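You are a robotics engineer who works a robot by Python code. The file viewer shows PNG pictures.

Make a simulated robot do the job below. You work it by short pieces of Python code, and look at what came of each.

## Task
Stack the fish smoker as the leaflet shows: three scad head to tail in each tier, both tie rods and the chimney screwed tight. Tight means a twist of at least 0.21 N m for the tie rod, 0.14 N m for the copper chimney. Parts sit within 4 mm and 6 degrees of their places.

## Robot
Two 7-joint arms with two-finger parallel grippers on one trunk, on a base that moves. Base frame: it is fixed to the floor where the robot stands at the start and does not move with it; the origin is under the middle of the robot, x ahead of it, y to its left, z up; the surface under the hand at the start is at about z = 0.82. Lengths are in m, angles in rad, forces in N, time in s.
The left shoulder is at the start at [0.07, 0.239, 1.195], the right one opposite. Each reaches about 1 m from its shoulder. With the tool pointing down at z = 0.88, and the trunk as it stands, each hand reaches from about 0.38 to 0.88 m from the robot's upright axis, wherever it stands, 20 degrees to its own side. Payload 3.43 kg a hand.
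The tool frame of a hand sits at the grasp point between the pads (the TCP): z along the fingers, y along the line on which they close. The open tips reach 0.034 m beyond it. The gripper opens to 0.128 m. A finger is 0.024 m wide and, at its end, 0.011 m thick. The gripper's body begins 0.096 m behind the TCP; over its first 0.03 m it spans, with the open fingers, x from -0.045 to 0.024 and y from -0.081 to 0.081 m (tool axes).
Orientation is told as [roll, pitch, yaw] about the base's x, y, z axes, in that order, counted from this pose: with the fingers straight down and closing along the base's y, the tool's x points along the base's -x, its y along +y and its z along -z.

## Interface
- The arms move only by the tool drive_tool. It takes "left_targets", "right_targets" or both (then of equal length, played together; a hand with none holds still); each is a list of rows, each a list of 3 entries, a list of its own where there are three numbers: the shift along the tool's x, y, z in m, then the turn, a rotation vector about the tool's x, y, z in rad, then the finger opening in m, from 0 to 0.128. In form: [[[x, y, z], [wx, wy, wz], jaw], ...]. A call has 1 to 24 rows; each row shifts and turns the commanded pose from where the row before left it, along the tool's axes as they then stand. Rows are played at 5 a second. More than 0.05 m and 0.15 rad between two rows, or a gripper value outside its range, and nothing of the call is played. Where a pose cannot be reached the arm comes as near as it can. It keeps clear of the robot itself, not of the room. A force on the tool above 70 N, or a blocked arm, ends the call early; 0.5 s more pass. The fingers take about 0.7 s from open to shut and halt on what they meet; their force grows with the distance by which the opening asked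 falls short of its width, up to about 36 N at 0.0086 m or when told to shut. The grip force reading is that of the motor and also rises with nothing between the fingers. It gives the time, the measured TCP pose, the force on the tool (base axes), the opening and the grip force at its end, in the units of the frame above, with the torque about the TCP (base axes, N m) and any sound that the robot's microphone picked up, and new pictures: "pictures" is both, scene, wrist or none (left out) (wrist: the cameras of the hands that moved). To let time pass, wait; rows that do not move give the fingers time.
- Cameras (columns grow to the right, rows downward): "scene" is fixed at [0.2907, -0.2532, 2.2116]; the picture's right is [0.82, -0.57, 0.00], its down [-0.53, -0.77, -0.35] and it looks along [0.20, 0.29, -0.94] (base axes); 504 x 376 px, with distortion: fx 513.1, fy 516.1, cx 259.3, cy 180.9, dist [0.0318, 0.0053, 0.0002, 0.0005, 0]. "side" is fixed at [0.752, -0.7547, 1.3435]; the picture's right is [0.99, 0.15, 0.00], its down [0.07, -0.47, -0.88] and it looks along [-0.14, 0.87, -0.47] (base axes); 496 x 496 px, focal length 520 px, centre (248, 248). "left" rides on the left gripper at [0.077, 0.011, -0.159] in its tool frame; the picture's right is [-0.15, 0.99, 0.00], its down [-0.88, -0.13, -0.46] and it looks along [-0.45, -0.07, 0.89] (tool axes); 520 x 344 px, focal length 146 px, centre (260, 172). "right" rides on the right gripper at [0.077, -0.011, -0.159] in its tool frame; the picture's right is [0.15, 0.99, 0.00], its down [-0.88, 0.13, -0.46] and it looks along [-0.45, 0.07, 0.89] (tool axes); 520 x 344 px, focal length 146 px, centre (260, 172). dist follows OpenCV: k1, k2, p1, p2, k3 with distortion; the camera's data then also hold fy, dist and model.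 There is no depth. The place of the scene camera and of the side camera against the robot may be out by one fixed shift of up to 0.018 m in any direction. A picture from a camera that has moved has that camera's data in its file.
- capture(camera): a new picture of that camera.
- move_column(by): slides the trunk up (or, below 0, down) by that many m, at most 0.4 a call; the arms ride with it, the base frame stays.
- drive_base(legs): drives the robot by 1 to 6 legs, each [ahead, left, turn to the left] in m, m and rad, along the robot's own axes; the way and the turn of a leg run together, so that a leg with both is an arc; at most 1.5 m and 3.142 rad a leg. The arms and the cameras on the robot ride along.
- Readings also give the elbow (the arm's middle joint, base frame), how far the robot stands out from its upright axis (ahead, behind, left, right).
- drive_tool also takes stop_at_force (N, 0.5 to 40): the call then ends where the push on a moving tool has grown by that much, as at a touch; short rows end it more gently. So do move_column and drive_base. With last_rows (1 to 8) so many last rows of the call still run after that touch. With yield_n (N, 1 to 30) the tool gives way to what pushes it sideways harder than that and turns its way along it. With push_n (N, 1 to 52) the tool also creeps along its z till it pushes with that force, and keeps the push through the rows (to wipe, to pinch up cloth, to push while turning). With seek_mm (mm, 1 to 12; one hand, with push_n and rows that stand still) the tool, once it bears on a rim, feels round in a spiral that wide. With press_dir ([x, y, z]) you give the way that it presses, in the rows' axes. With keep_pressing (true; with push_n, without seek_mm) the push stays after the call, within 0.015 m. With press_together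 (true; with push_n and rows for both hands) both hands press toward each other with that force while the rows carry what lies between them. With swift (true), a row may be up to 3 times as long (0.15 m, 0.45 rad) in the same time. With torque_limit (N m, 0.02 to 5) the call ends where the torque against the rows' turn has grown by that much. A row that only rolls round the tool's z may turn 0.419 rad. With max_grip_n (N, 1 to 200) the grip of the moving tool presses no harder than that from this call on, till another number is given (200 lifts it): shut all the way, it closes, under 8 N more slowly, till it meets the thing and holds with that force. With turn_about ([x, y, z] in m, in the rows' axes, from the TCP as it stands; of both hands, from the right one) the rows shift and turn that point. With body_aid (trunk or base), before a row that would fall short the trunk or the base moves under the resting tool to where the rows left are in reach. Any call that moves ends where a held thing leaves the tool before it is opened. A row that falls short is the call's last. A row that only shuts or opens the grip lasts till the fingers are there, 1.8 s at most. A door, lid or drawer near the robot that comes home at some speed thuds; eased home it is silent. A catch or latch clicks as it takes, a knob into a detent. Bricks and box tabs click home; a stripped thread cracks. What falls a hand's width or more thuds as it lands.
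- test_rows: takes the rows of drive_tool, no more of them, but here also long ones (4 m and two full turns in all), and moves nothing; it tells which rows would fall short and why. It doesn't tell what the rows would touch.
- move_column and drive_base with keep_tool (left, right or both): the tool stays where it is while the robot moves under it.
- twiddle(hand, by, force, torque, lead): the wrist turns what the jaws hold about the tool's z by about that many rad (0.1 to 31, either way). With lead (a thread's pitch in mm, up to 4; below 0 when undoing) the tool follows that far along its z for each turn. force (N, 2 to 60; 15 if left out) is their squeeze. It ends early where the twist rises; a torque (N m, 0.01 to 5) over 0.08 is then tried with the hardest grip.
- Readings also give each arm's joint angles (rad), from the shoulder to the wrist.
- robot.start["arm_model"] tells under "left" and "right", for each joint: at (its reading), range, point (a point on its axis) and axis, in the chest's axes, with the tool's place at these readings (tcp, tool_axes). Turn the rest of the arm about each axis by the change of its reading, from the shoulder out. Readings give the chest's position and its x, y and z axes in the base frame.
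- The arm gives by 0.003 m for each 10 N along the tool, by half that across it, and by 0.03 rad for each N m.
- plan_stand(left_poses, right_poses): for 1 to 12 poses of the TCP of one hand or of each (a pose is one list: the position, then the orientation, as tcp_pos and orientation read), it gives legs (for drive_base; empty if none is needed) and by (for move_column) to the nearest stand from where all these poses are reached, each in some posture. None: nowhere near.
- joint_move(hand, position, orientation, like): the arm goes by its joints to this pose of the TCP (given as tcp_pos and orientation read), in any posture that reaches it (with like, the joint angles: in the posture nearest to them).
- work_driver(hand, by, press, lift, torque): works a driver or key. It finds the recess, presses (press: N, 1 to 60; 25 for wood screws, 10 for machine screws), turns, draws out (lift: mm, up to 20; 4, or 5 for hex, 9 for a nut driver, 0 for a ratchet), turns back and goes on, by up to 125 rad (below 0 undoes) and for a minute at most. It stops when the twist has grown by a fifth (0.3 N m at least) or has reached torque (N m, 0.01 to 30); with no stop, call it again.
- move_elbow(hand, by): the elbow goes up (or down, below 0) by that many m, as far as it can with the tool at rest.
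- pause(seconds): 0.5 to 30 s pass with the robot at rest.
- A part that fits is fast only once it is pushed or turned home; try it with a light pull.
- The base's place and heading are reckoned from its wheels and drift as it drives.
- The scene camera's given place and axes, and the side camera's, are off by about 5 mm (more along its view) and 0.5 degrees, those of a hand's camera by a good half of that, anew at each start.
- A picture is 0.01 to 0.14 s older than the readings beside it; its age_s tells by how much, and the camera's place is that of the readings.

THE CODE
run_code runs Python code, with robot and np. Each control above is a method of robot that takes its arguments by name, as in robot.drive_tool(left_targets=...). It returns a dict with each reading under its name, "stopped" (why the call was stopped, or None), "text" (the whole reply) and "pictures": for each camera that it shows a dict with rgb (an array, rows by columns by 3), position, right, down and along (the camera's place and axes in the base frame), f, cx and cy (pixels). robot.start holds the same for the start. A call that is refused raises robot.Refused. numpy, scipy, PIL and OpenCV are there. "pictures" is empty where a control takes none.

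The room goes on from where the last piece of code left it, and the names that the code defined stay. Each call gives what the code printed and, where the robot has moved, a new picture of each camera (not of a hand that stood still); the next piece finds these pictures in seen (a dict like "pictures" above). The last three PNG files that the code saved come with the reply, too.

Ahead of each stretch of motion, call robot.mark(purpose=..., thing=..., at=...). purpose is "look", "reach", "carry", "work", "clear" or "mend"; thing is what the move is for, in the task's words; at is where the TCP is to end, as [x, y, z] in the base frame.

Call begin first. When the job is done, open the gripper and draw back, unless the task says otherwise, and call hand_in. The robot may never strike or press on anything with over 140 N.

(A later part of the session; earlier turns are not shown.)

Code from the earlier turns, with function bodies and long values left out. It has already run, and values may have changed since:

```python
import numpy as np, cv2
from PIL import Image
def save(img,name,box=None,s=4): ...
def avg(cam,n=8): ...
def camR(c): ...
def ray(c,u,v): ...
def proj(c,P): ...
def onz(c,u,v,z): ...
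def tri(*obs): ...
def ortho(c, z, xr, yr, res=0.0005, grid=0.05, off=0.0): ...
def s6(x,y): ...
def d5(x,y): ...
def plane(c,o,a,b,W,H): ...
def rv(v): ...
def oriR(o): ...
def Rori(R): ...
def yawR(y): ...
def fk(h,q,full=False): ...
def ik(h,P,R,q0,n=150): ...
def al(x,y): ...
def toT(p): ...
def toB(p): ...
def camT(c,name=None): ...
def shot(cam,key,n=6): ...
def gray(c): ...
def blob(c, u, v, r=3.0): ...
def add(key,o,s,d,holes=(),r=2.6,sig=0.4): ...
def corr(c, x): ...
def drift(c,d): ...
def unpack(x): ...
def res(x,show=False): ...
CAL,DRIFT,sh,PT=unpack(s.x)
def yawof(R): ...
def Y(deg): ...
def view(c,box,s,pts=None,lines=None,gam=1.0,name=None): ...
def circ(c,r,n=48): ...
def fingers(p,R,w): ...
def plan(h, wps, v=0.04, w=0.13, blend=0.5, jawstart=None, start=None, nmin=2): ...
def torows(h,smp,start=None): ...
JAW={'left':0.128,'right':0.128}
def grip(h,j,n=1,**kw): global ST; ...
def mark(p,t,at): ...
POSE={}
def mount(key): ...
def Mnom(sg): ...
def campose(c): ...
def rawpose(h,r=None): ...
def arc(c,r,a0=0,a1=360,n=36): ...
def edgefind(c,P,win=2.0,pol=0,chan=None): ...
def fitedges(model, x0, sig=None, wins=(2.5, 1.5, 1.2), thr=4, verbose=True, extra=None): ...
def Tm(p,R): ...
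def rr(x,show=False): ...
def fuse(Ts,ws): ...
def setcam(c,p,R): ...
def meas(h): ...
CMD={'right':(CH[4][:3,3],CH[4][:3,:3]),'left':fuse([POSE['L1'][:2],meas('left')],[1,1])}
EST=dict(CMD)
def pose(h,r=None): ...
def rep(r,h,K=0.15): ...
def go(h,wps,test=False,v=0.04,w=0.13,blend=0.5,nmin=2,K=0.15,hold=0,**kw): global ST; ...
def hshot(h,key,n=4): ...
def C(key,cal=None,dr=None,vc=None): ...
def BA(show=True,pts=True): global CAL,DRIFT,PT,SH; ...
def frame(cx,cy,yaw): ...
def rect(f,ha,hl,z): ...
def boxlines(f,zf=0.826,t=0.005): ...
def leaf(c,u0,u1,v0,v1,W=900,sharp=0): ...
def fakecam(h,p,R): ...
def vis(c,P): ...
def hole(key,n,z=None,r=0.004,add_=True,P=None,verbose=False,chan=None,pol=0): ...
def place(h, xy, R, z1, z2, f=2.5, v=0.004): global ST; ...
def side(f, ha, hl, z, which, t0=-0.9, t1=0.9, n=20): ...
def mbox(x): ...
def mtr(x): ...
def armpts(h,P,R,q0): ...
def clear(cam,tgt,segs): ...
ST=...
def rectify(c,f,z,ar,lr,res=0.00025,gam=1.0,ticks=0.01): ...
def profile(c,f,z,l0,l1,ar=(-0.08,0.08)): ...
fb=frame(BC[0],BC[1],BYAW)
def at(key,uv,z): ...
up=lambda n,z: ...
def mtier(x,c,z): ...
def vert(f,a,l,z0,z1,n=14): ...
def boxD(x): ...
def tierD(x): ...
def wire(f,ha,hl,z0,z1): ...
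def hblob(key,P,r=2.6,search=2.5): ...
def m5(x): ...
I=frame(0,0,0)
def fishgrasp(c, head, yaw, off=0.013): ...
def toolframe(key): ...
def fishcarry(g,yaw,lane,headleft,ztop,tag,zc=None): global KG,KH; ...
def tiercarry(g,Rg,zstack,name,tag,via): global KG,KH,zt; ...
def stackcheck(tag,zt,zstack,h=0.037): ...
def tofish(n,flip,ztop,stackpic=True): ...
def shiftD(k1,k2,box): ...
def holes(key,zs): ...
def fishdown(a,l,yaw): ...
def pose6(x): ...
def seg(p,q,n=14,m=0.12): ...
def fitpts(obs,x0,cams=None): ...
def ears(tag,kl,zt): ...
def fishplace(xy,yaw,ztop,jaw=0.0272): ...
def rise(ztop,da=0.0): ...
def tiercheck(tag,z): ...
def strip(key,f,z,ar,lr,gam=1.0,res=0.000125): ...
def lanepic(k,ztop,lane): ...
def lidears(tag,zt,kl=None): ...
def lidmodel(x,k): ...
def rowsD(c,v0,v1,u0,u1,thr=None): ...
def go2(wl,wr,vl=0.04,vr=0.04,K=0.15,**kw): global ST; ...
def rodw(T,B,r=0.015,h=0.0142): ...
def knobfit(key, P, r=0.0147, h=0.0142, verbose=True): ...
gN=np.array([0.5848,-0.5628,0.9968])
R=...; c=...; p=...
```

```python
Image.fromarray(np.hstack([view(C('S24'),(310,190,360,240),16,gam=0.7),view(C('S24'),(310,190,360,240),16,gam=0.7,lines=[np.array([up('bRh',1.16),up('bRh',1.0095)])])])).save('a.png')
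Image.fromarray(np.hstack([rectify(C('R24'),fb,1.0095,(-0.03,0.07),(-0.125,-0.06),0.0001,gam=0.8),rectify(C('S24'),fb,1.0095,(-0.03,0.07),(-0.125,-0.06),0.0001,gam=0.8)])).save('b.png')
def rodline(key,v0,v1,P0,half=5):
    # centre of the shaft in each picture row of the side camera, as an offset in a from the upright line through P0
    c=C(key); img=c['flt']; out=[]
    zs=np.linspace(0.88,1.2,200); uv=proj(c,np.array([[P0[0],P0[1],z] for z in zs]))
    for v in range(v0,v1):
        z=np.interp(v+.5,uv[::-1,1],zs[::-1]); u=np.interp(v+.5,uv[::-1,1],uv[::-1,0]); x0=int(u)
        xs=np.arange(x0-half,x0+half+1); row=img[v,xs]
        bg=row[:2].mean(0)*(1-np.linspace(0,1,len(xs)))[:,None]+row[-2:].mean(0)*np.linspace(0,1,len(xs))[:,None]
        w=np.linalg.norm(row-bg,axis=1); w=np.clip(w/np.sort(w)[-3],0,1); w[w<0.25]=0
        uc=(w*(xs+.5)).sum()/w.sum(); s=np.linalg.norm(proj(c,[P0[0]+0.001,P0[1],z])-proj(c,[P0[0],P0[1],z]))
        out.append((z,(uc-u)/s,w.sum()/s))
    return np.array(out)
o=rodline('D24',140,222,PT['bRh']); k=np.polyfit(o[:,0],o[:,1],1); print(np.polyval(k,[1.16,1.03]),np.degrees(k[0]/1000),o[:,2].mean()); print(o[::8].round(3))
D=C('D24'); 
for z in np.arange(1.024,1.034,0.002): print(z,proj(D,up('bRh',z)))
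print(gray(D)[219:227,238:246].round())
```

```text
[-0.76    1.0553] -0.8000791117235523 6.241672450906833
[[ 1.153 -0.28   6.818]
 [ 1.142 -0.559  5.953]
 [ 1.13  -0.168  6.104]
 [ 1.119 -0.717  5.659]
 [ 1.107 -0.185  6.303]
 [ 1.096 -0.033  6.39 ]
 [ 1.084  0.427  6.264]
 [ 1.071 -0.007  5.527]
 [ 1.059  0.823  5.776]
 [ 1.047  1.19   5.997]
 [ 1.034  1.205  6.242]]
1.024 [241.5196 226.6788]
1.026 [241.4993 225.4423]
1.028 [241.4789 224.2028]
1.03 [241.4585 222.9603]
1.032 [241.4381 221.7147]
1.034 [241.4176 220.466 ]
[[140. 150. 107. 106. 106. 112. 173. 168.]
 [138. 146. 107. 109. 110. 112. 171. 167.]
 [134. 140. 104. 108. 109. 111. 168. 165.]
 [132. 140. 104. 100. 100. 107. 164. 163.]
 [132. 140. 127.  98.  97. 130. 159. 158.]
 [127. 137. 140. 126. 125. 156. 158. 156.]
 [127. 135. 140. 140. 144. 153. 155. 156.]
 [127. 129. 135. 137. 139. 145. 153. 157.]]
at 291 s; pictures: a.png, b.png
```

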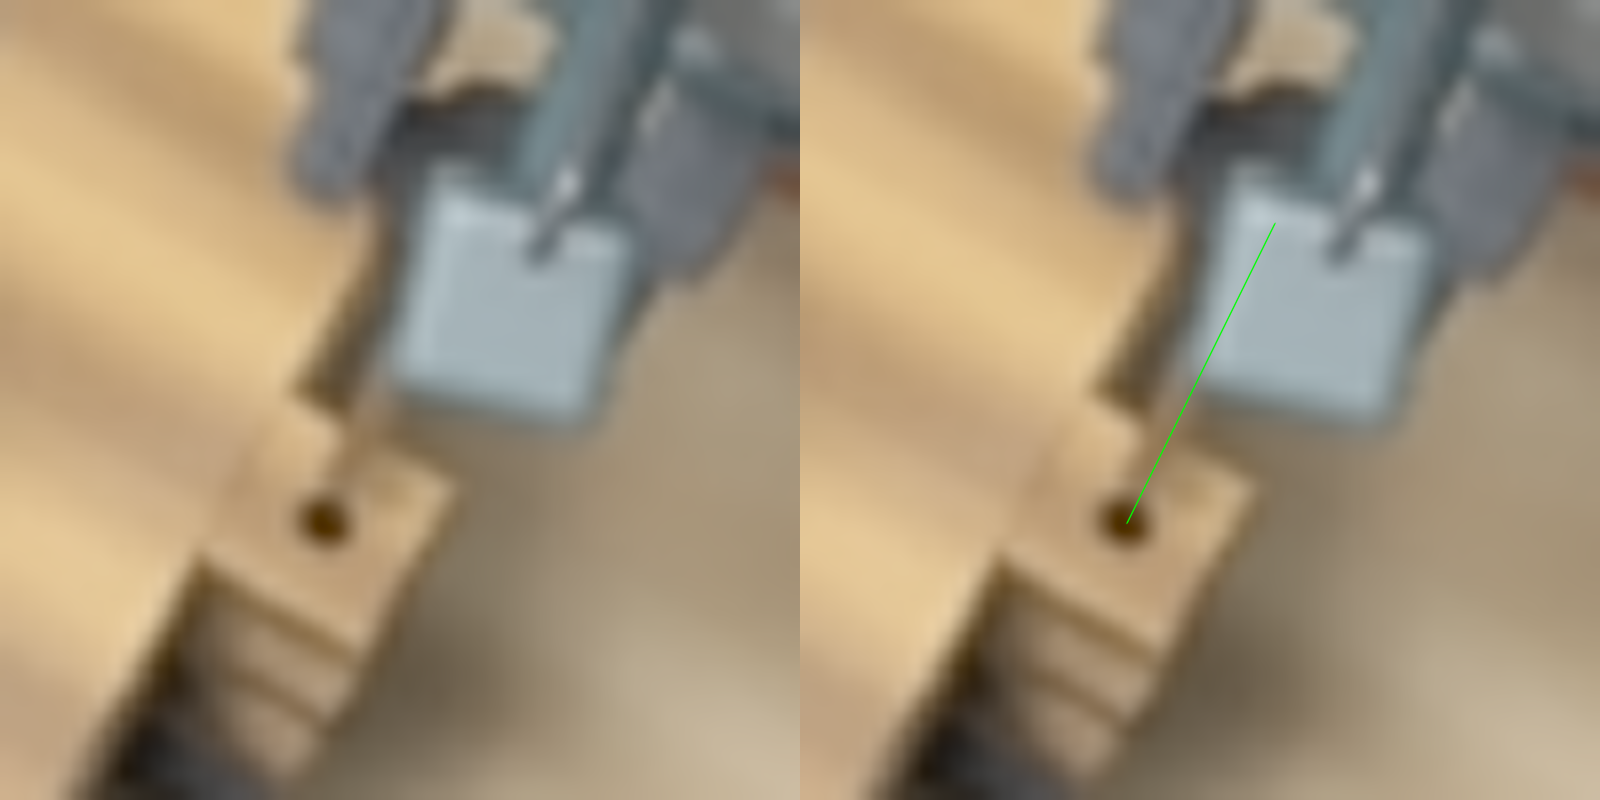

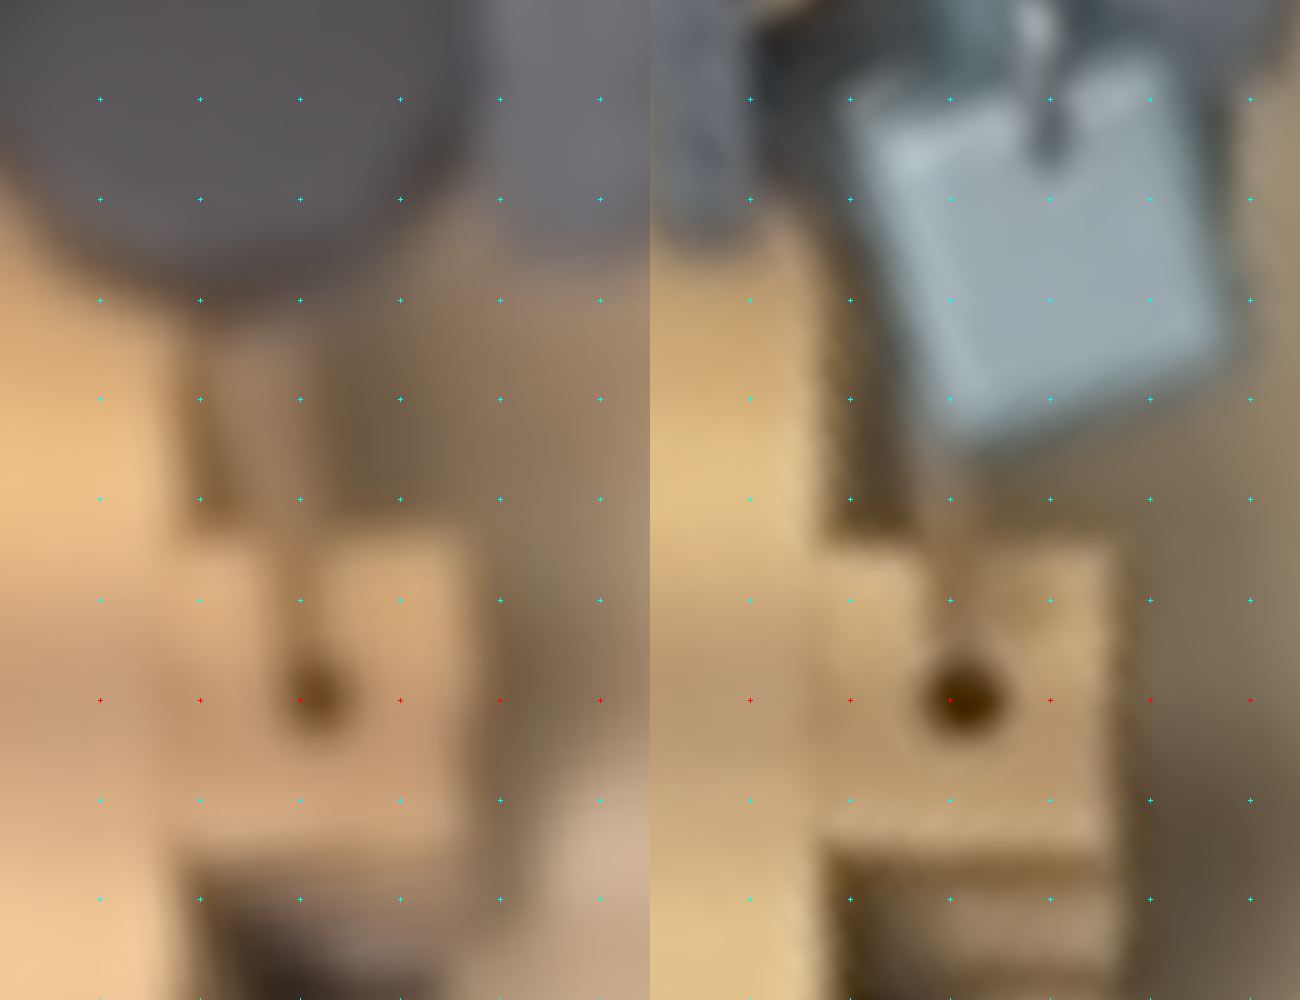

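```python
p,R=CMD['right']
Rp=rv(np.array([0,np.radians(0.8),0]))@R
t=np.array([p[0]+0.0017,p[1]-0.0011,1.180])
go('right',[(t,Rp,None)],v=0.005,hold=1,K=0.05)
c=hshot('right','R25',8); shot('side','D25',12); shot('scene','S25',8)
o=rodline('D25',150,228,PT['bRh']); k=np.polyfit(o[:,0],o[:,1],1); print(np.polyval(k,[1.145,1.015]),np.degrees(k[0]/1000))
Image.fromarray(np.hstack([rectify(C('R25'),fb,1.0095,(-0.03,0.07),(-0.125,-0.06),0.0001,gam=0.8),rectify(C('S25'),fb,1.0095,(-0.03,0.07),(-0.125,-0.06),0.0001,gam=0.8)])).save('b.png')
view(C('D25'),(215,130,270,320),7,gam=0.65,name='a.png');
```

```text
right t 291.9 p [ 0.5475 -0.3194  1.1802] rpy [0.02 0.65 0.11] (meas-cmd [0.3 0.7 0.3] [-0.6 -5.2  2.9] ) w 0.0285 grip 36.0 F [-0.3  0.1 -0.3] T [-0.007 -0.041 -0.02 ] q [ 2.12  0.65 -1.59  2.09 -1.02  1.63 -1.69] stopped: None
[0.5526 1.1379] -0.257940197473691
at 292 s; pictures: scene, right, side, b.png, a.png
```

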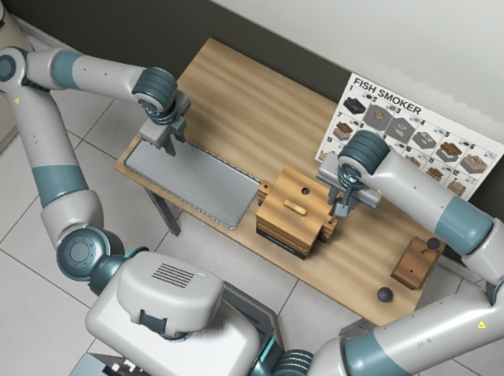

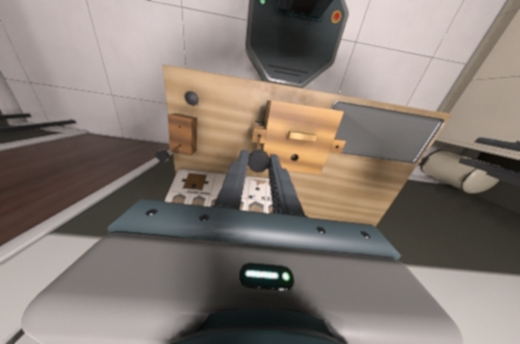

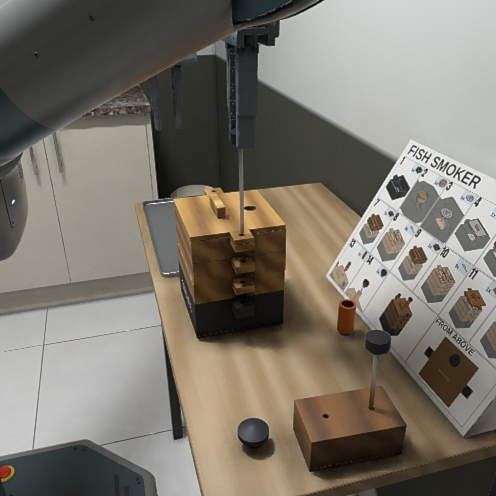

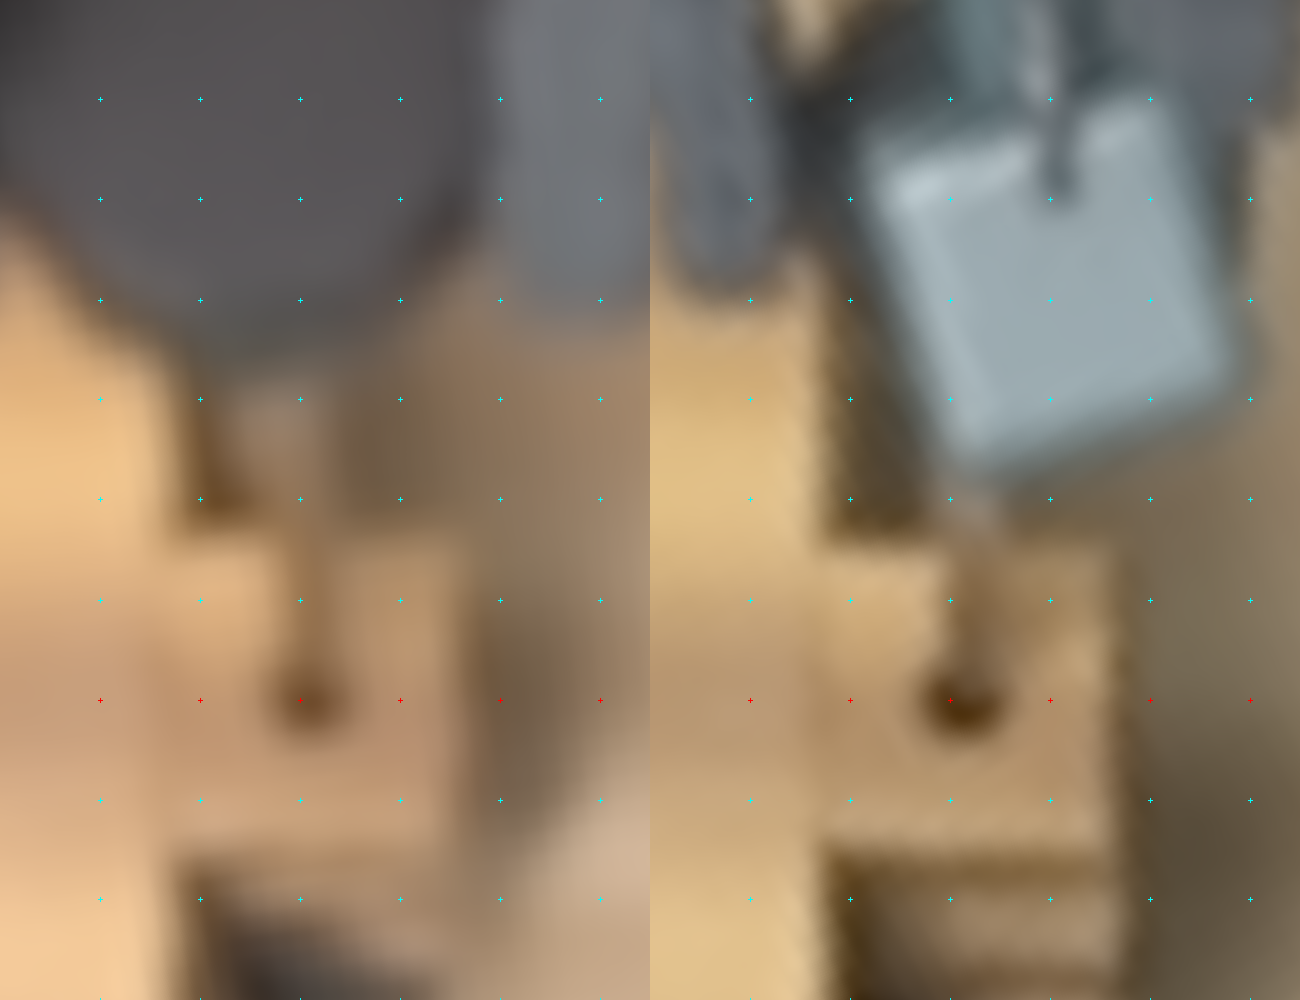

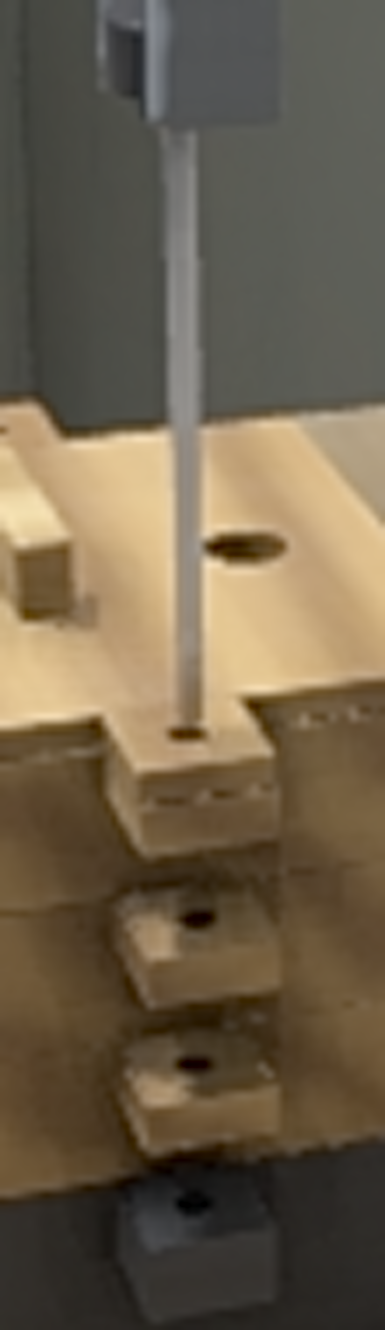

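```python
p,R=CMD['right']
xy=(p[0]-0.0007,p[1]+0.0001)
r=place('right',xy,R,1.177,1.042,f=2.5,v=0.006)
c=hshot('right','R26',8); shot('side','D26',12); shot('scene','S26',8)
view(C('D26'),(172,130,298,345),6,gam=0.65,name='a.png'); print('tip z',CMD['right'][0][2]-0.167)
```

```text
right t 298.0 p [ 0.5476 -0.3186  1.0484] rpy [0.08 0.69 0.18] (meas-cmd [1.  1.  6.4] [ 0.8 -1.6  2.5] ) w 0.0285 grip 35.9 F [ 1.6  2.1 -4.3] T [-0.026 -0.109  0.   ] q [ 1.93  0.66 -1.71  2.24 -1.29  1.46 -1.59] stopped: stopped in row 24 (right hand): the force on the tool changed by as much as was asked; the commanded pose now lies on the row's line, as far along as the tool got
   ["stopped in row 24 (right hand): the force on the tool changed by as much as was asked; the commanded pose now lies on the row's line, as far along as the tool got"]
tip z 0.8813948178459141
at 298 s; pictures: scene, right, side, a.png
```

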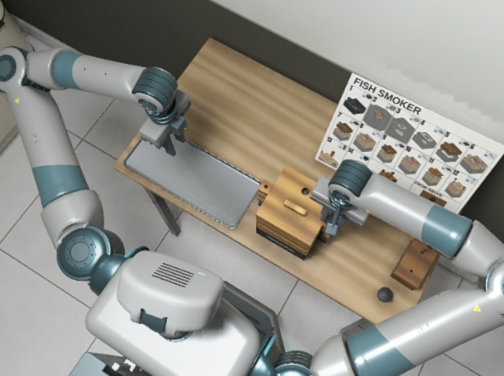

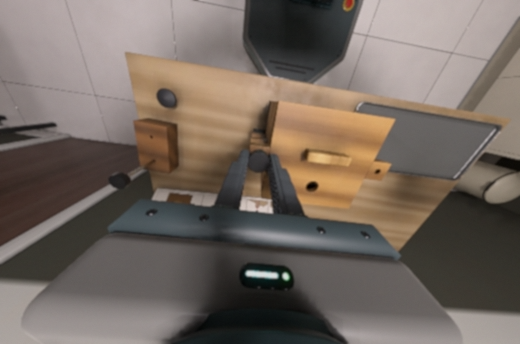

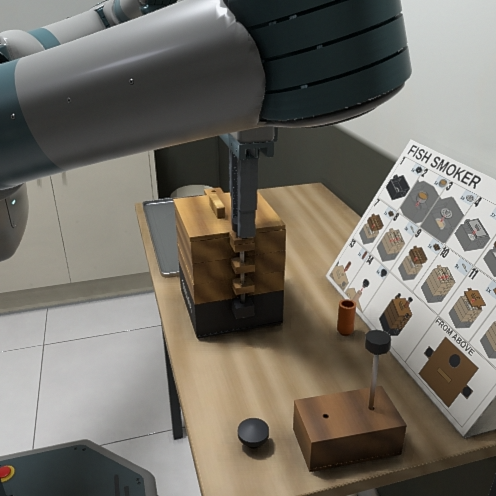

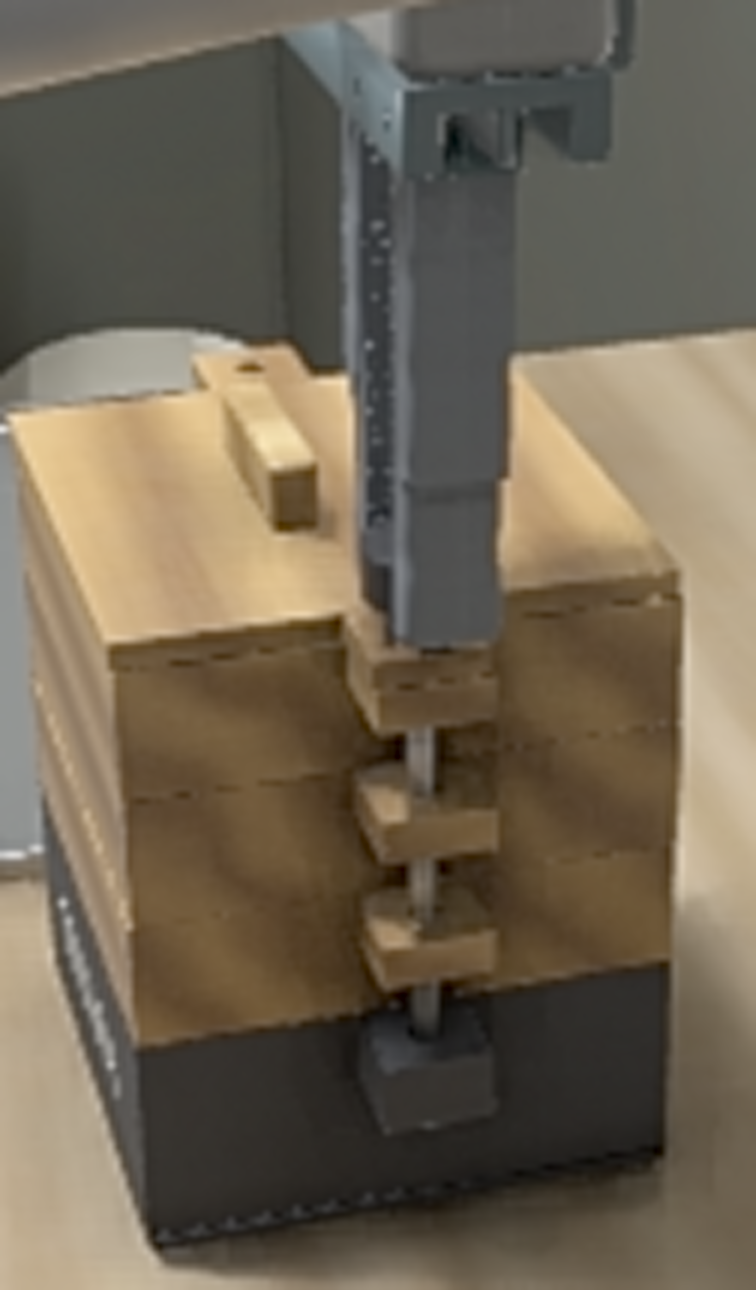

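```python
def knobtool(key,dz=0.016,r=0.0139,show=None):
    c=C(key); p,R=POSE[key][:2]
    f=lambda P: p+np.asarray(P)@R.T
    def model(x):
        return [(c,f(arc([x[0],x[1],dz],r+x[2],125,235,20))),(c,f(arc([x[0],x[1],dz+0.0142],r+x[2],-55,55,20)))]
    x=fitedges(model,[0.001,0,0],sig=[.004,.004,.0004],wins=(3,2,1.2),verbose=True)
    if show: return x,view(c,(235,135,285,185),14,gam=0.6,lines=[m[1] for m in model(x)])
    return x
ims=[]
for k in ('R22','R24','R25','R26'):
    x,im=knobtool(k,show=True); ims.append(im)
Image.fromarray(np.hstack(ims[1::2])).save('a.png')
print(ST['text'])
print(shiftD('D24','D26',(195,305,285,340)))
```

```text
fit [0.0009 0.0002 0.    ] sd [0.0001 0.0002 0.0001]
fit [0.0008 0.0004 0.    ] sd [0.0001 0.0002 0.0001]
fit [0.0009 0.0003 0.0001] sd [0.0001 0.0002 0.0001]
fit [0.0007 0.0004 0.0004] sd [0.0001 0.0002 0.0001]
time_s: 298.0
left_tcp_pos: [0.4179, 0.2908, 1.0983]
left_orientation: [-0.001, -0.001, -1.146]
left_contact_force: [-0.3, 0.1, 0.4]
left_torque: [-0.03, 0.03, -0.01]
left_width: 0.0304
left_finger_force: 0.1
left_joint angles: [1.745, 1.04, -1.274, 2.379, 1.963, -1.806, -0.159]
left_elbow: [0.2097, 0.5427, 1.2445]
right_tcp_pos: [0.6297, -0.0745, 1.0492]
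right_orientation: [0.002, 0.012, 0.414]
right_contact_force: [0.6, 2.6, -4.3]
right_torque: [0.02, -0.11, 0.0]
right_width: 0.0285
right_finger_force: 35.9
right_joint angles: [1.93, 0.66, -1.71, 2.244, -1.288, 1.459, -1.593]
right_elbow: [0.7267, -0.4008, 1.3182]
right joints allow a turn about the tool's z of: [5.061, -1.396]
trunk travel left (down, up): [-0.674, 0.266]
robot x, y, heading: [0.1621, -0.1252, 0.41]
stands out: [0.51, 0.299, 0.669, 0.548]
chest position: [0.1677, -0.1206, 1.1931]
chest axes: [[0.9174, 0.398, -0.0041], [-0.398, 0.9174, -0.0008], [0.0034, 0.0024, 1.0]]
stopped in row 24 (right hand): the force on the tool changed by as much as was asked; the commanded pose now lies on the row's line, as far along as the tool got
[-0.0074  0.0148]
at 298 s; pictures: a.png
```

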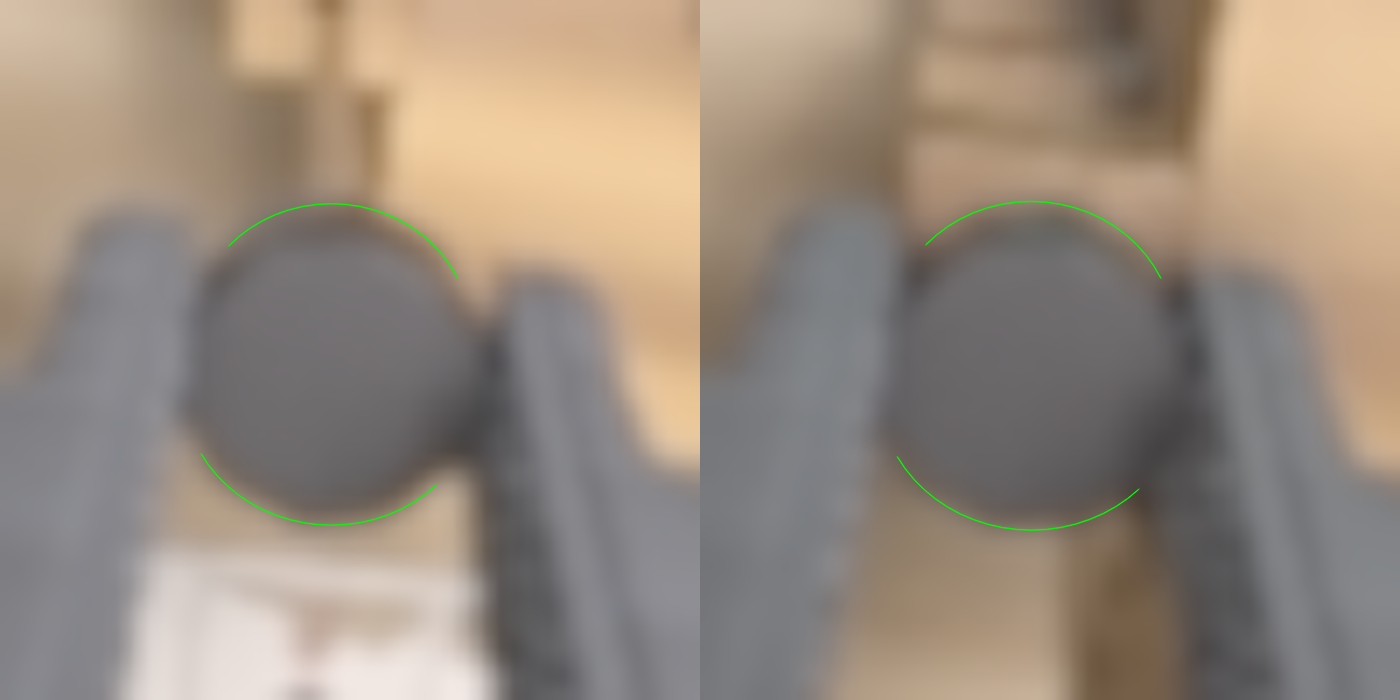

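```python
def twid(h,by,**kw):
    global ST
    ST=robot.twiddle(hand=h,by=by,**kw); JAW[h]=ST[h+'_width']; rep(ST,h,K=1)
    ms=[meas(h) for _ in range(3)]; CMD[h]=EST[h]=fuse(ms,[1,1,1]); print('  ->',EST[h][0],yawof(EST[h][1]).round(2)); return ST
AX={'R':np.array([0.5452,-0.3190]),'L':np.array([0.5426,-0.1355])}
mark('work','tie rod',(*AX['R'],1.040))
z0=CMD['right'][0][2]
grip('right',0.0365)
go('right',[((*AX['R'],z0+0.0005),Y(0),None)],v=0.004,K=0.05)
hshot('right','R27',6); shot('side','D27',12)
knobtool('R27')
twid('right',6.28,force=15,lead=2.0)
hshot('right','R28',6); shot('side','D28',12)
knobtool('R28')
Image.fromarray(np.hstack([view(C(k),(200,170,290,330),7,gam=0.65) for k in ('D27','D28')])).save('a.png')
print(shiftD('D24','D28',(195,305,285,340)))
```

```text
right t 299.0 p [ 0.5469 -0.3191  1.0488] rpy [0.09 0.85 0.1 ] (meas-cmd [0.2 0.8 0.8] [1.9 2.9 1.5] ) w 0.0366 grip 0.0 F [0.8 0.1 0.2] T [-0.026 -0.01   0.   ] q [ 1.93  0.66 -1.71  2.24 -1.29  1.46 -1.6 ] stopped: None
right t 299.8 p [ 0.5451 -0.3191  1.0499] rpy [-0.06  0.12  0.07] (meas-cmd [-0.1 -0.2  2. ] [-2.1  4.2  2.4] ) w 0.0366 grip 0.1 F [-0.5  0.3 -1.1] T [-0.031  0.003  0.01 ] q [ 1.93  0.66 -1.71  2.26 -1.29  1.46 -1.58] stopped: None
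fit [-0.0006 -0.0002  0.0002] sd [0.0001 0.0002 0.0001]
right t 317.9 p [ 0.5465 -0.3189  1.0503] rpy [  0.05  -0.11 179.97] (meas-cmd [1.3 0.1 1.3] [   3.3    1.6 3140.9] ) w 0.0449 grip 0.2 F [ 1.3 -0.1 -0.3] T [0.022 0.001 0.04 ] q [ 1.87  0.66 -1.62  2.26 -1.31  1.53  1.58] stopped: None
   ['fingers rolled: 6.283', 'strokes: 3']
  -> [ 0.5465 -0.3189  1.0503] [  0.05  -0.11 179.97]
fit [ 0.0003 -0.0003  0.0017] sd [0.0002 0.0004 0.0001]
[-0.003   0.0416]
at 318 s; pictures: scene, right, side, a.png
```

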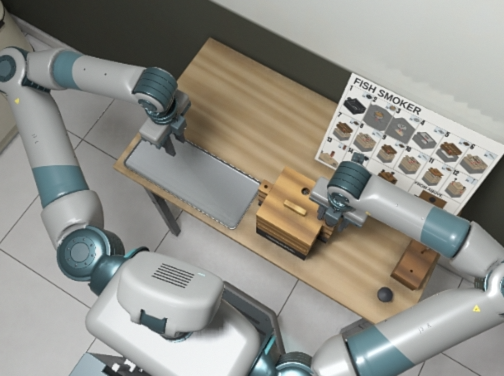

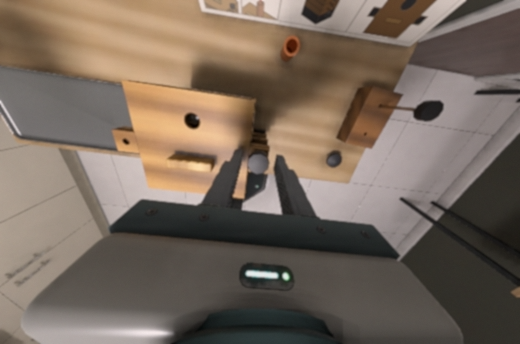

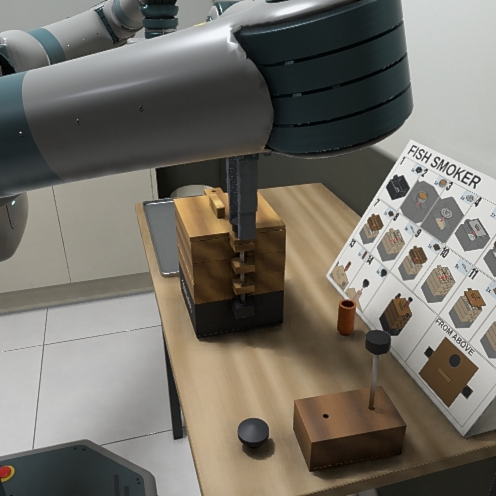

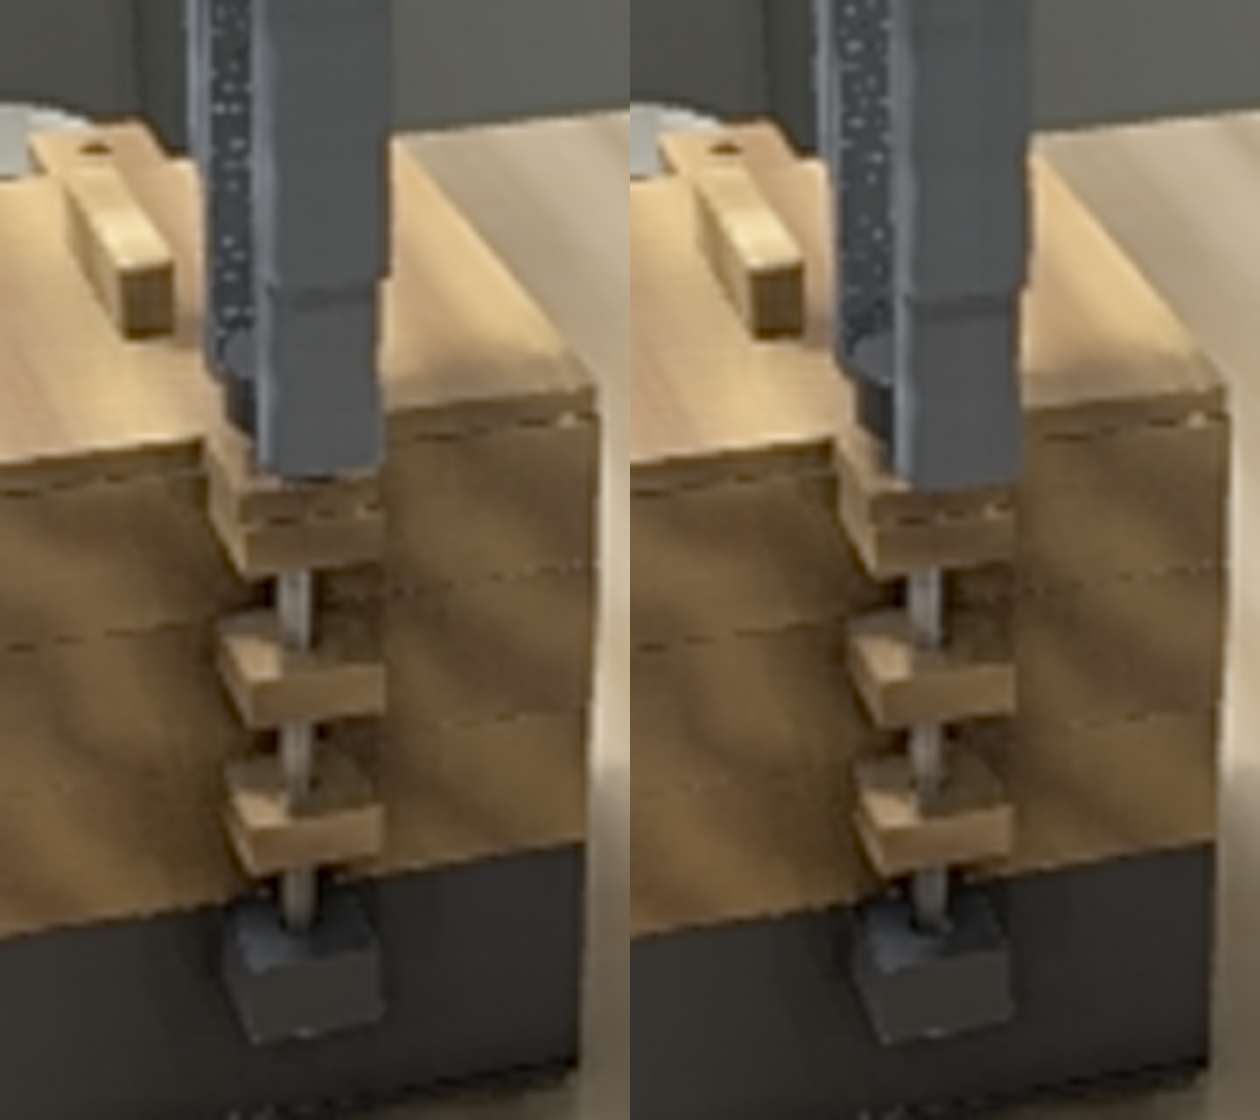

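```python
print(ST['text'])
ims=[]
for k in ('D26','D27','D28'):
    ims.append(view(C(k),(224,208,260,248),16,gam=0.55,lines=[arc(up('bRh',z),0.0139,150,260) for z in ()]))
Image.fromarray(np.hstack(ims)).save('a.png')
for k in ('D26','D27','D28'):
    print(k); print(C(k)['flt'][214:238,232:238,0].round().astype(int).T)
for z in (1.0095,1.012,1.014,1.016,1.018,1.02,1.03): print(z,proj(C('D28'),arc(up('bRh',z),0.0139,200,220,3)).round(2).tolist())
```

```text
time_s: 317.9
left_tcp_pos: [0.4179, 0.2902, 1.0993]
left_orientation: [-0.001, -0.001, -1.146]
left_contact_force: [0.4, -1.4, -0.6]
left_mean force: [-0.02, -0.13, -0.05]
left_torque: [0.01, 0.02, -0.01]
left_width: 0.0304
left_finger_force: 0.0
left_joint angles: [1.747, 1.04, -1.274, 2.377, 1.963, -1.808, -0.159]
left_elbow: [0.21, 0.5429, 1.2459]
right_tcp_pos: [0.6281, -0.0748, 1.051]
right_orientation: [0.0, -0.002, -2.732]
right_contact_force: [1.2, 0.4, -0.3]
right_mean force: [-0.13, -0.34, 0.11]
right_torque: [0.02, 0.01, 0.04]
right_width: 0.0449
right_finger_force: 0.2
right_joint angles: [1.866, 0.661, -1.625, 2.255, -1.312, 1.527, 1.58]
right_elbow: [0.7345, -0.3959, 1.2922]
trunk travel left (down, up): [-0.674, 0.266]
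robot x, y, heading: [0.1621, -0.1252, 0.41]
stands out: [0.546, 0.299, 0.669, 0.546]
chest position: [0.1678, -0.1217, 1.193]
chest axes: [[0.9174, 0.398, -0.0035], [-0.398, 0.9174, -0.0006], [0.003, 0.0019, 1.0]]
fingers rolled: 6.283
strokes: 3
D26
[[ 80  79  80  79  67  53  53  53  51  53  59  64  69  72  71  80 121 136 129 116 115 123 119 107]
 [ 51  30  26  31  53  48  48  49  45  36  34  36  36  36  36  37  60 104 112 109 108 115 118 114]
 [ 31  15  32  38  49  48  48  49  50  47  29  27  27  28  28  28  29  51  86  97  97 102 106 103]
 [ 20  19  47  36  44  46  46  46  49  53  27  21  23  24  23  23  22  29  62  76  78  81  84  81]
 [ 21  14  32  42  44  46  45  44  48  57  28  17  17  18  18  18  18  19  35  43  37  37  42  51]
 [ 41  39  45  53  53  55  54  54  56  60  51  42  43  42  43  43  43  41  40  40  44  36  33  47]]
D27
[[ 58  38  23  37  32  47  50  49  45  41  44  56  55  59  60  65  96 126 121 115 116 122 119 109]
 [ 59  27  20  34  48  49  49  50  48  38  31  33  34  34  34  34  49  93 110 108 107 115 118 116]
 [ 34  23  26  47  49  47  47  47  49  52  29  26  27  23  23  24  23  47  92  98  96 101 104 102]
 [ 53  26  22  40  46  47  46  46  47  49  25  20  22  19  19  20  19  23  57  81  62  62  67  70]
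 [ 52  42  48  58  53  53  54  53  54  57  47  42  43  33  31  32  31  31  35  50  46  50  56  54]
 [ 67  66  65  64  62  63  68  67  70  75  83  84  85  86  84  84  84  82  80  79  78  75  57  64]]
D28
[[ 30  23  24  20  25  47  49  50  45  43  50  62  66  66  68  70  82 123 127 118 119 125 120 107]
 [ 26  23  23  21  42  51  50  50  51  39  32  34  35  35  36  35  42  78 113 110 107 115 118 112]
 [ 23  21  23  25  41  48  47  48  50  49  30  24  26  27  27  26  27  36  69  83  80  85  93  97]
 [ 30  28  30  33  47  48  47  47  48  49  41  22  22  24  23  24  24  22  34  61  55  56  61  70]
 [ 24  24  28  38  45  46  46  44  45  48  62  24  14  18  18  18  18  17  18  36  38  34  39  56]
 [ 33  37  35  44  47  46  46  47  46  47  54  34  31  32  28  27  27  27  28  27  28  36  40  49]]
1.0095 [[233.87, 238.05], [234.92, 238.61], [236.17, 239.07]]
1.012 [[233.83, 236.52], [234.88, 237.08], [236.14, 237.54]]
1.014 [[233.8, 235.3], [234.85, 235.85], [236.11, 236.31]]
1.016 [[233.77, 234.07], [234.82, 234.62], [236.08, 235.07]]
1.018 [[233.75, 232.83], [234.79, 233.38], [236.06, 233.84]]
1.02 [[233.72, 231.6], [234.77, 232.14], [236.03, 232.6]]
1.03 [[233.56, 225.37], [234.62, 225.91], [235.89, 226.35]]
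at 318 s; pictures: a.png
```

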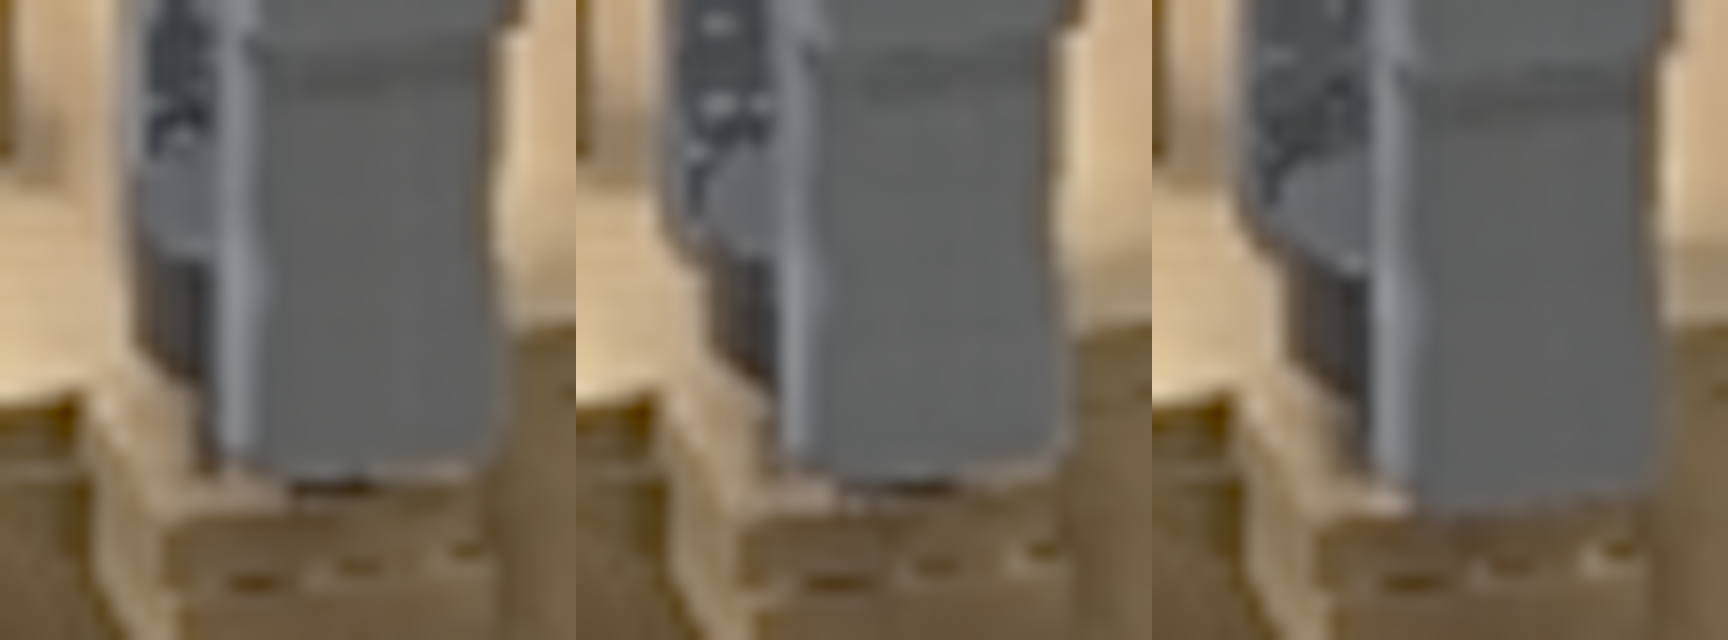

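```python
def rollrows(h,th,dP,jaw,step=0.415):
    p,R=CMD[h]; n=max(1,int(np.ceil(abs(th)/step))); rows=[]
    for i in range(n):
        rows.append([[float(x) for x in R.T@(np.array(dP)/n)],[0,0,float(th/n)],float(jaw)]); R=R@rv(np.array([0,0,th/n]))
    return rows,(p+np.array(dP),R)
def q7(h): return ST[h+'_joint angles'][6]
def back(h,tgt,jaw,q=-2.75,first=True):
    global ST
    rows,c=rollrows(h,q-q7(h),np.array(tgt)-CMD[h][0],jaw)
    ST=robot.drive_tool(**{h+'_targets':([[[0,0,0],[0,0,0],jaw]] if first else [])+rows}); JAW[h]=jaw; CMD[h]=c; rep(ST,h,0.1)
def fwd(h,pitch,q=2.75,th=None,g=8,tl=0.08,step=0.415):
    global ST
    th=q-q7(h) if th is None else th; q0=q7(h)
    rows,c=rollrows(h,th,[0,0,-pitch*th/2/np.pi],0.0,step)
    ST=robot.drive_tool(**{h+'_targets':[[[0,0,0],[0,0,0],0.0]]+rows},max_grip_n=g,torque_limit=tl); JAW[h]=0.0; CMD[h]=c; rep(ST,h,0.1)
    return q7(h)-q0
def knobv(key,cols=(233,234,235),v0=226,v1=241):
    g=C(key)['flt'][v0:v1,:,0]; return [g[:,u].round().astype(int).tolist() for u in cols]
AX['R']=np.array([0.5461,-0.3190]); ZK=1.0490; TURN={'R':6.28}
back('right',(*AX['R'],ZK),0.037,first=False)
d=fwd('right',0.001); TURN['R']+=d; print('turned',d)
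shot('side','D29',12); hshot('right','R29',6); print(shiftD('D24','D29',(195,305,285,340)))
view(C('D29'),(200,170,290,330),7,gam=0.65,name='a.png');
```

```text
right t 321.0 p [ 0.5454 -0.3183  1.0481] rpy [-0.02  0.02 68.15] (meas-cmd [-1.5  1.4 -1.8] [ 1.1 -4.1  3.1] ) w 0.0369 grip 0.1 F [-0.5  0.1  0.2] T [-0.007 -0.041  0.   ] q [ 1.58  0.64 -1.29  2.26 -1.39  1.78 -2.69] stopped: None
right t 325.2 p [ 0.5454 -0.3187  1.0472] rpy [  0.16  -0.08 116.47] (meas-cmd [-1.   0.3 -1.5] [ 1.5  3.2 -1. ] ) w 0.0294 grip 5.0 F [-3.4  2.5 -0.5] T [0.098 0.001 0.04 ] q [ 1.92  0.66 -1.71  2.26 -1.3   1.46  2.67] stopped: None
turned 5.36
[-0.0343  0.0038]
at 325 s; pictures: scene, right, side, a.png
```

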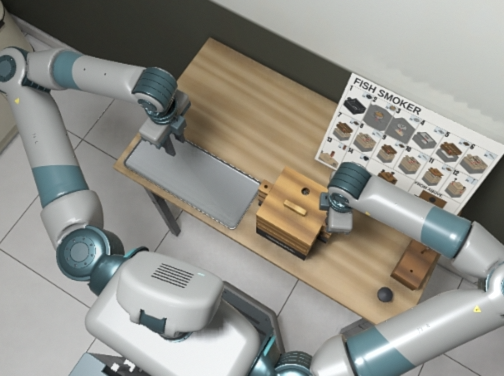

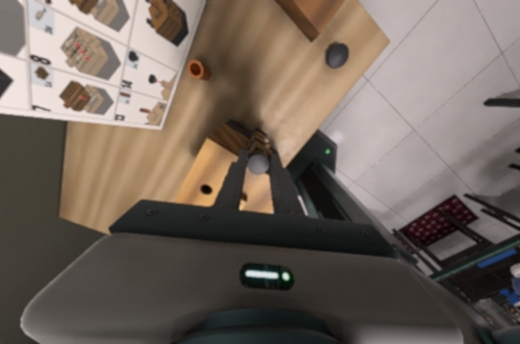

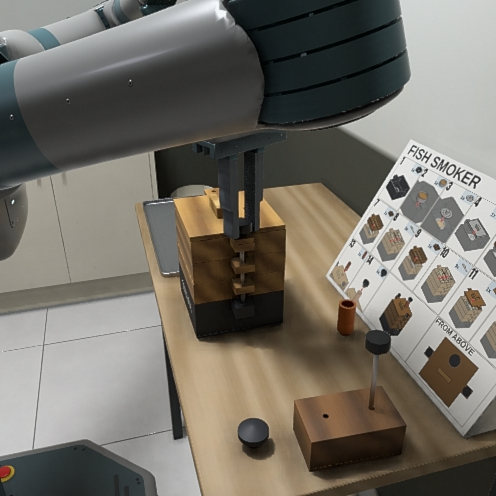

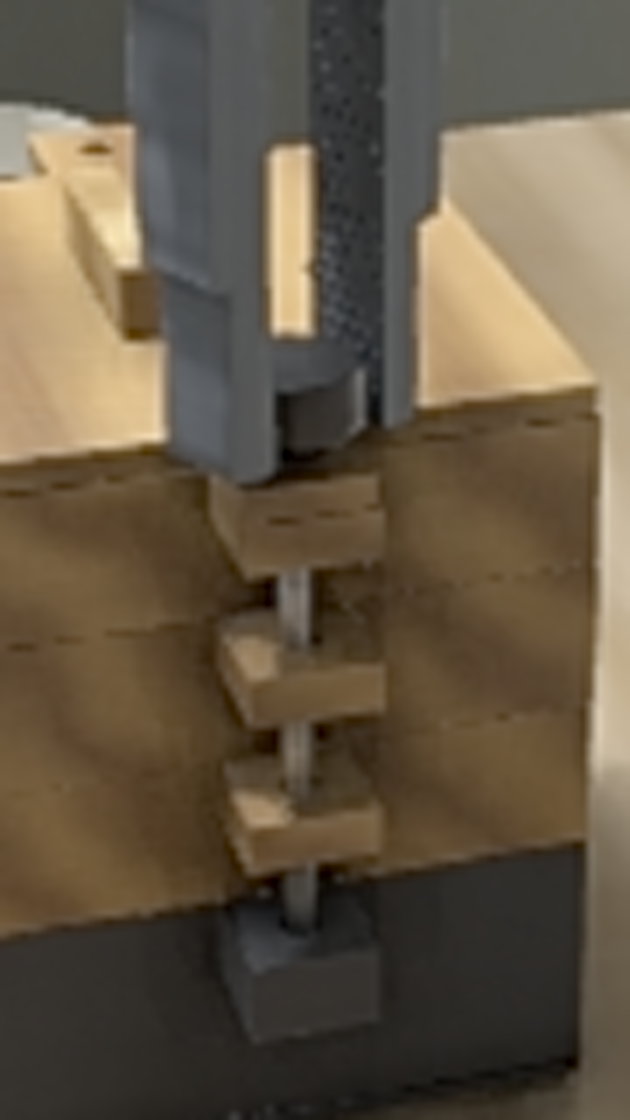

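```python
def knobz(key,name,z0,show=False):
    # height of the knob's top from its far rim against the bright lid
    c=C(key); P=PT[name]
    d=P[:2]-c['position'][:2]; az=np.degrees(np.arctan2(d[1],d[0]))
    x=fitedges(lambda x:[(c,arc([P[0],P[1],x[0]],0.0142,az-5,az+20,8),1*0)],[z0],sig=[0.01],wins=(2.5,1.5,1.2),verbose=False)
    return x[0]
print('knob top',knobz('D29','bRh',1.033))
AX['R']=np.array([0.5456,-0.3186])
ZK=CMD['right'][0][2]
back('right',(*AX['R'],ZK),0.037)
d=fwd('right',0.001); TURN['R']+=d; print('turned',d)
shot('side','D30',12); hshot('right','R30',6); print(shiftD('D24','D30',(195,305,285,340)))
print('knob top',knobz('D30','bRh',1.032))
Image.fromarray(np.hstack([view(C(k),(220,205,265,250),16,gam=0.55) for k in ('D29','D30')])).save('a.png')
for k in ('D29','D30'): print(C(k)['flt'][214:238,239:246,0].round().astype(int).T)
```

```text
knob top 1.03221215689217
right t 329.0 p [ 0.5455 -0.3186  1.0471] rpy [-0.01  0.05 67.14] (meas-cmd [-0.2 -0.1 -1.4] [-0.4 -3.2 -0.6] ) w 0.0371 grip 0.0 F [0.1 0.8 0.6] T [-0.017 -0.014 -0.02 ] q [ 1.57  0.64 -1.29  2.26 -1.4   1.78 -2.67] stopped: None
right t 333.2 p [ 0.5453 -0.3186  1.0465] rpy [  0.02  -0.   116.5 ] (meas-cmd [-0.6 -0.  -0.6] [ 1.1 -2.1 -5.8] ) w 0.029 grip 9.2 F [-0.7 -0.1  0.7] T [ 0.037 -0.016  0.03 ] q [ 1.94  0.65 -1.75  2.27 -1.32  1.42  2.68] stopped: None
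turned 5.345000000000001
[-0.0152 -0.086 ]
knob top 1.0314028259731818
[[216 216 212 150  67  47  47  44  42  39  39  34  17  15  16  16  18  31  29  28  25  24  26  13]
 [212 212 211 130  57  46  46  45  43  38  40  38   8   4   6   6   6  10  10   9   2   2   8   7]
 [210 210 210 131  55  45  45  44  42  38  40  40  12   9  11  11  11  11  12  13   3   1   6   6]
 [216 216 217 156  65  44  45  43  41  38  38  33  14  14  17  17  19  20  21  22  11   2   6   6]
 [220 221 220 162  67  44  45  44  42  39  39  27  16  18  19  20  22  22  23  24  11   2   8   9]
 [122 122 124 114  54  39  39  38  38  38  40  22  17  19  19  21  22  22  24  24  12   4  11  11]
 [ 49  44  46  47  36  37  37  36  36  36  38  18  19  20  21  22  22  23  24  24   6   9  15  13]]
[[211 210 210 211  94  44  44  42  41  41  40  42  19  15  14  14  14  15  15  15  15  13  14  16]
 [211 210 212 216  94  43  44  42  41  40  42  44  15   5   7   7   8   9   8   9   8   0   0   7]
 [210 209 212 218  93  42  43  42  41  40  40  43  16  10  12  12  13  13  14  15  14   2   1   6]
 [217 216 218 222  93  40  43  41  40  39  39  41  15  15  17  18  20  21  22  22  16   2   1   6]
 [225 224 226 222  92  40  42  41  39  38  39  40  17  19  21  22  22  24  25  26  19   3   4   9]
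 [100  94  94  92  46  37  38  37  36  36  37  39  18  21  22  22  24  24  25  25  20   5  12  13]
 [ 40  30  36  50  38  35  35  35  35  34  35  32  20  22  23  22  22  24  25  26  18   6  15  15]]
at 333 s; pictures: scene, side, a.png
```

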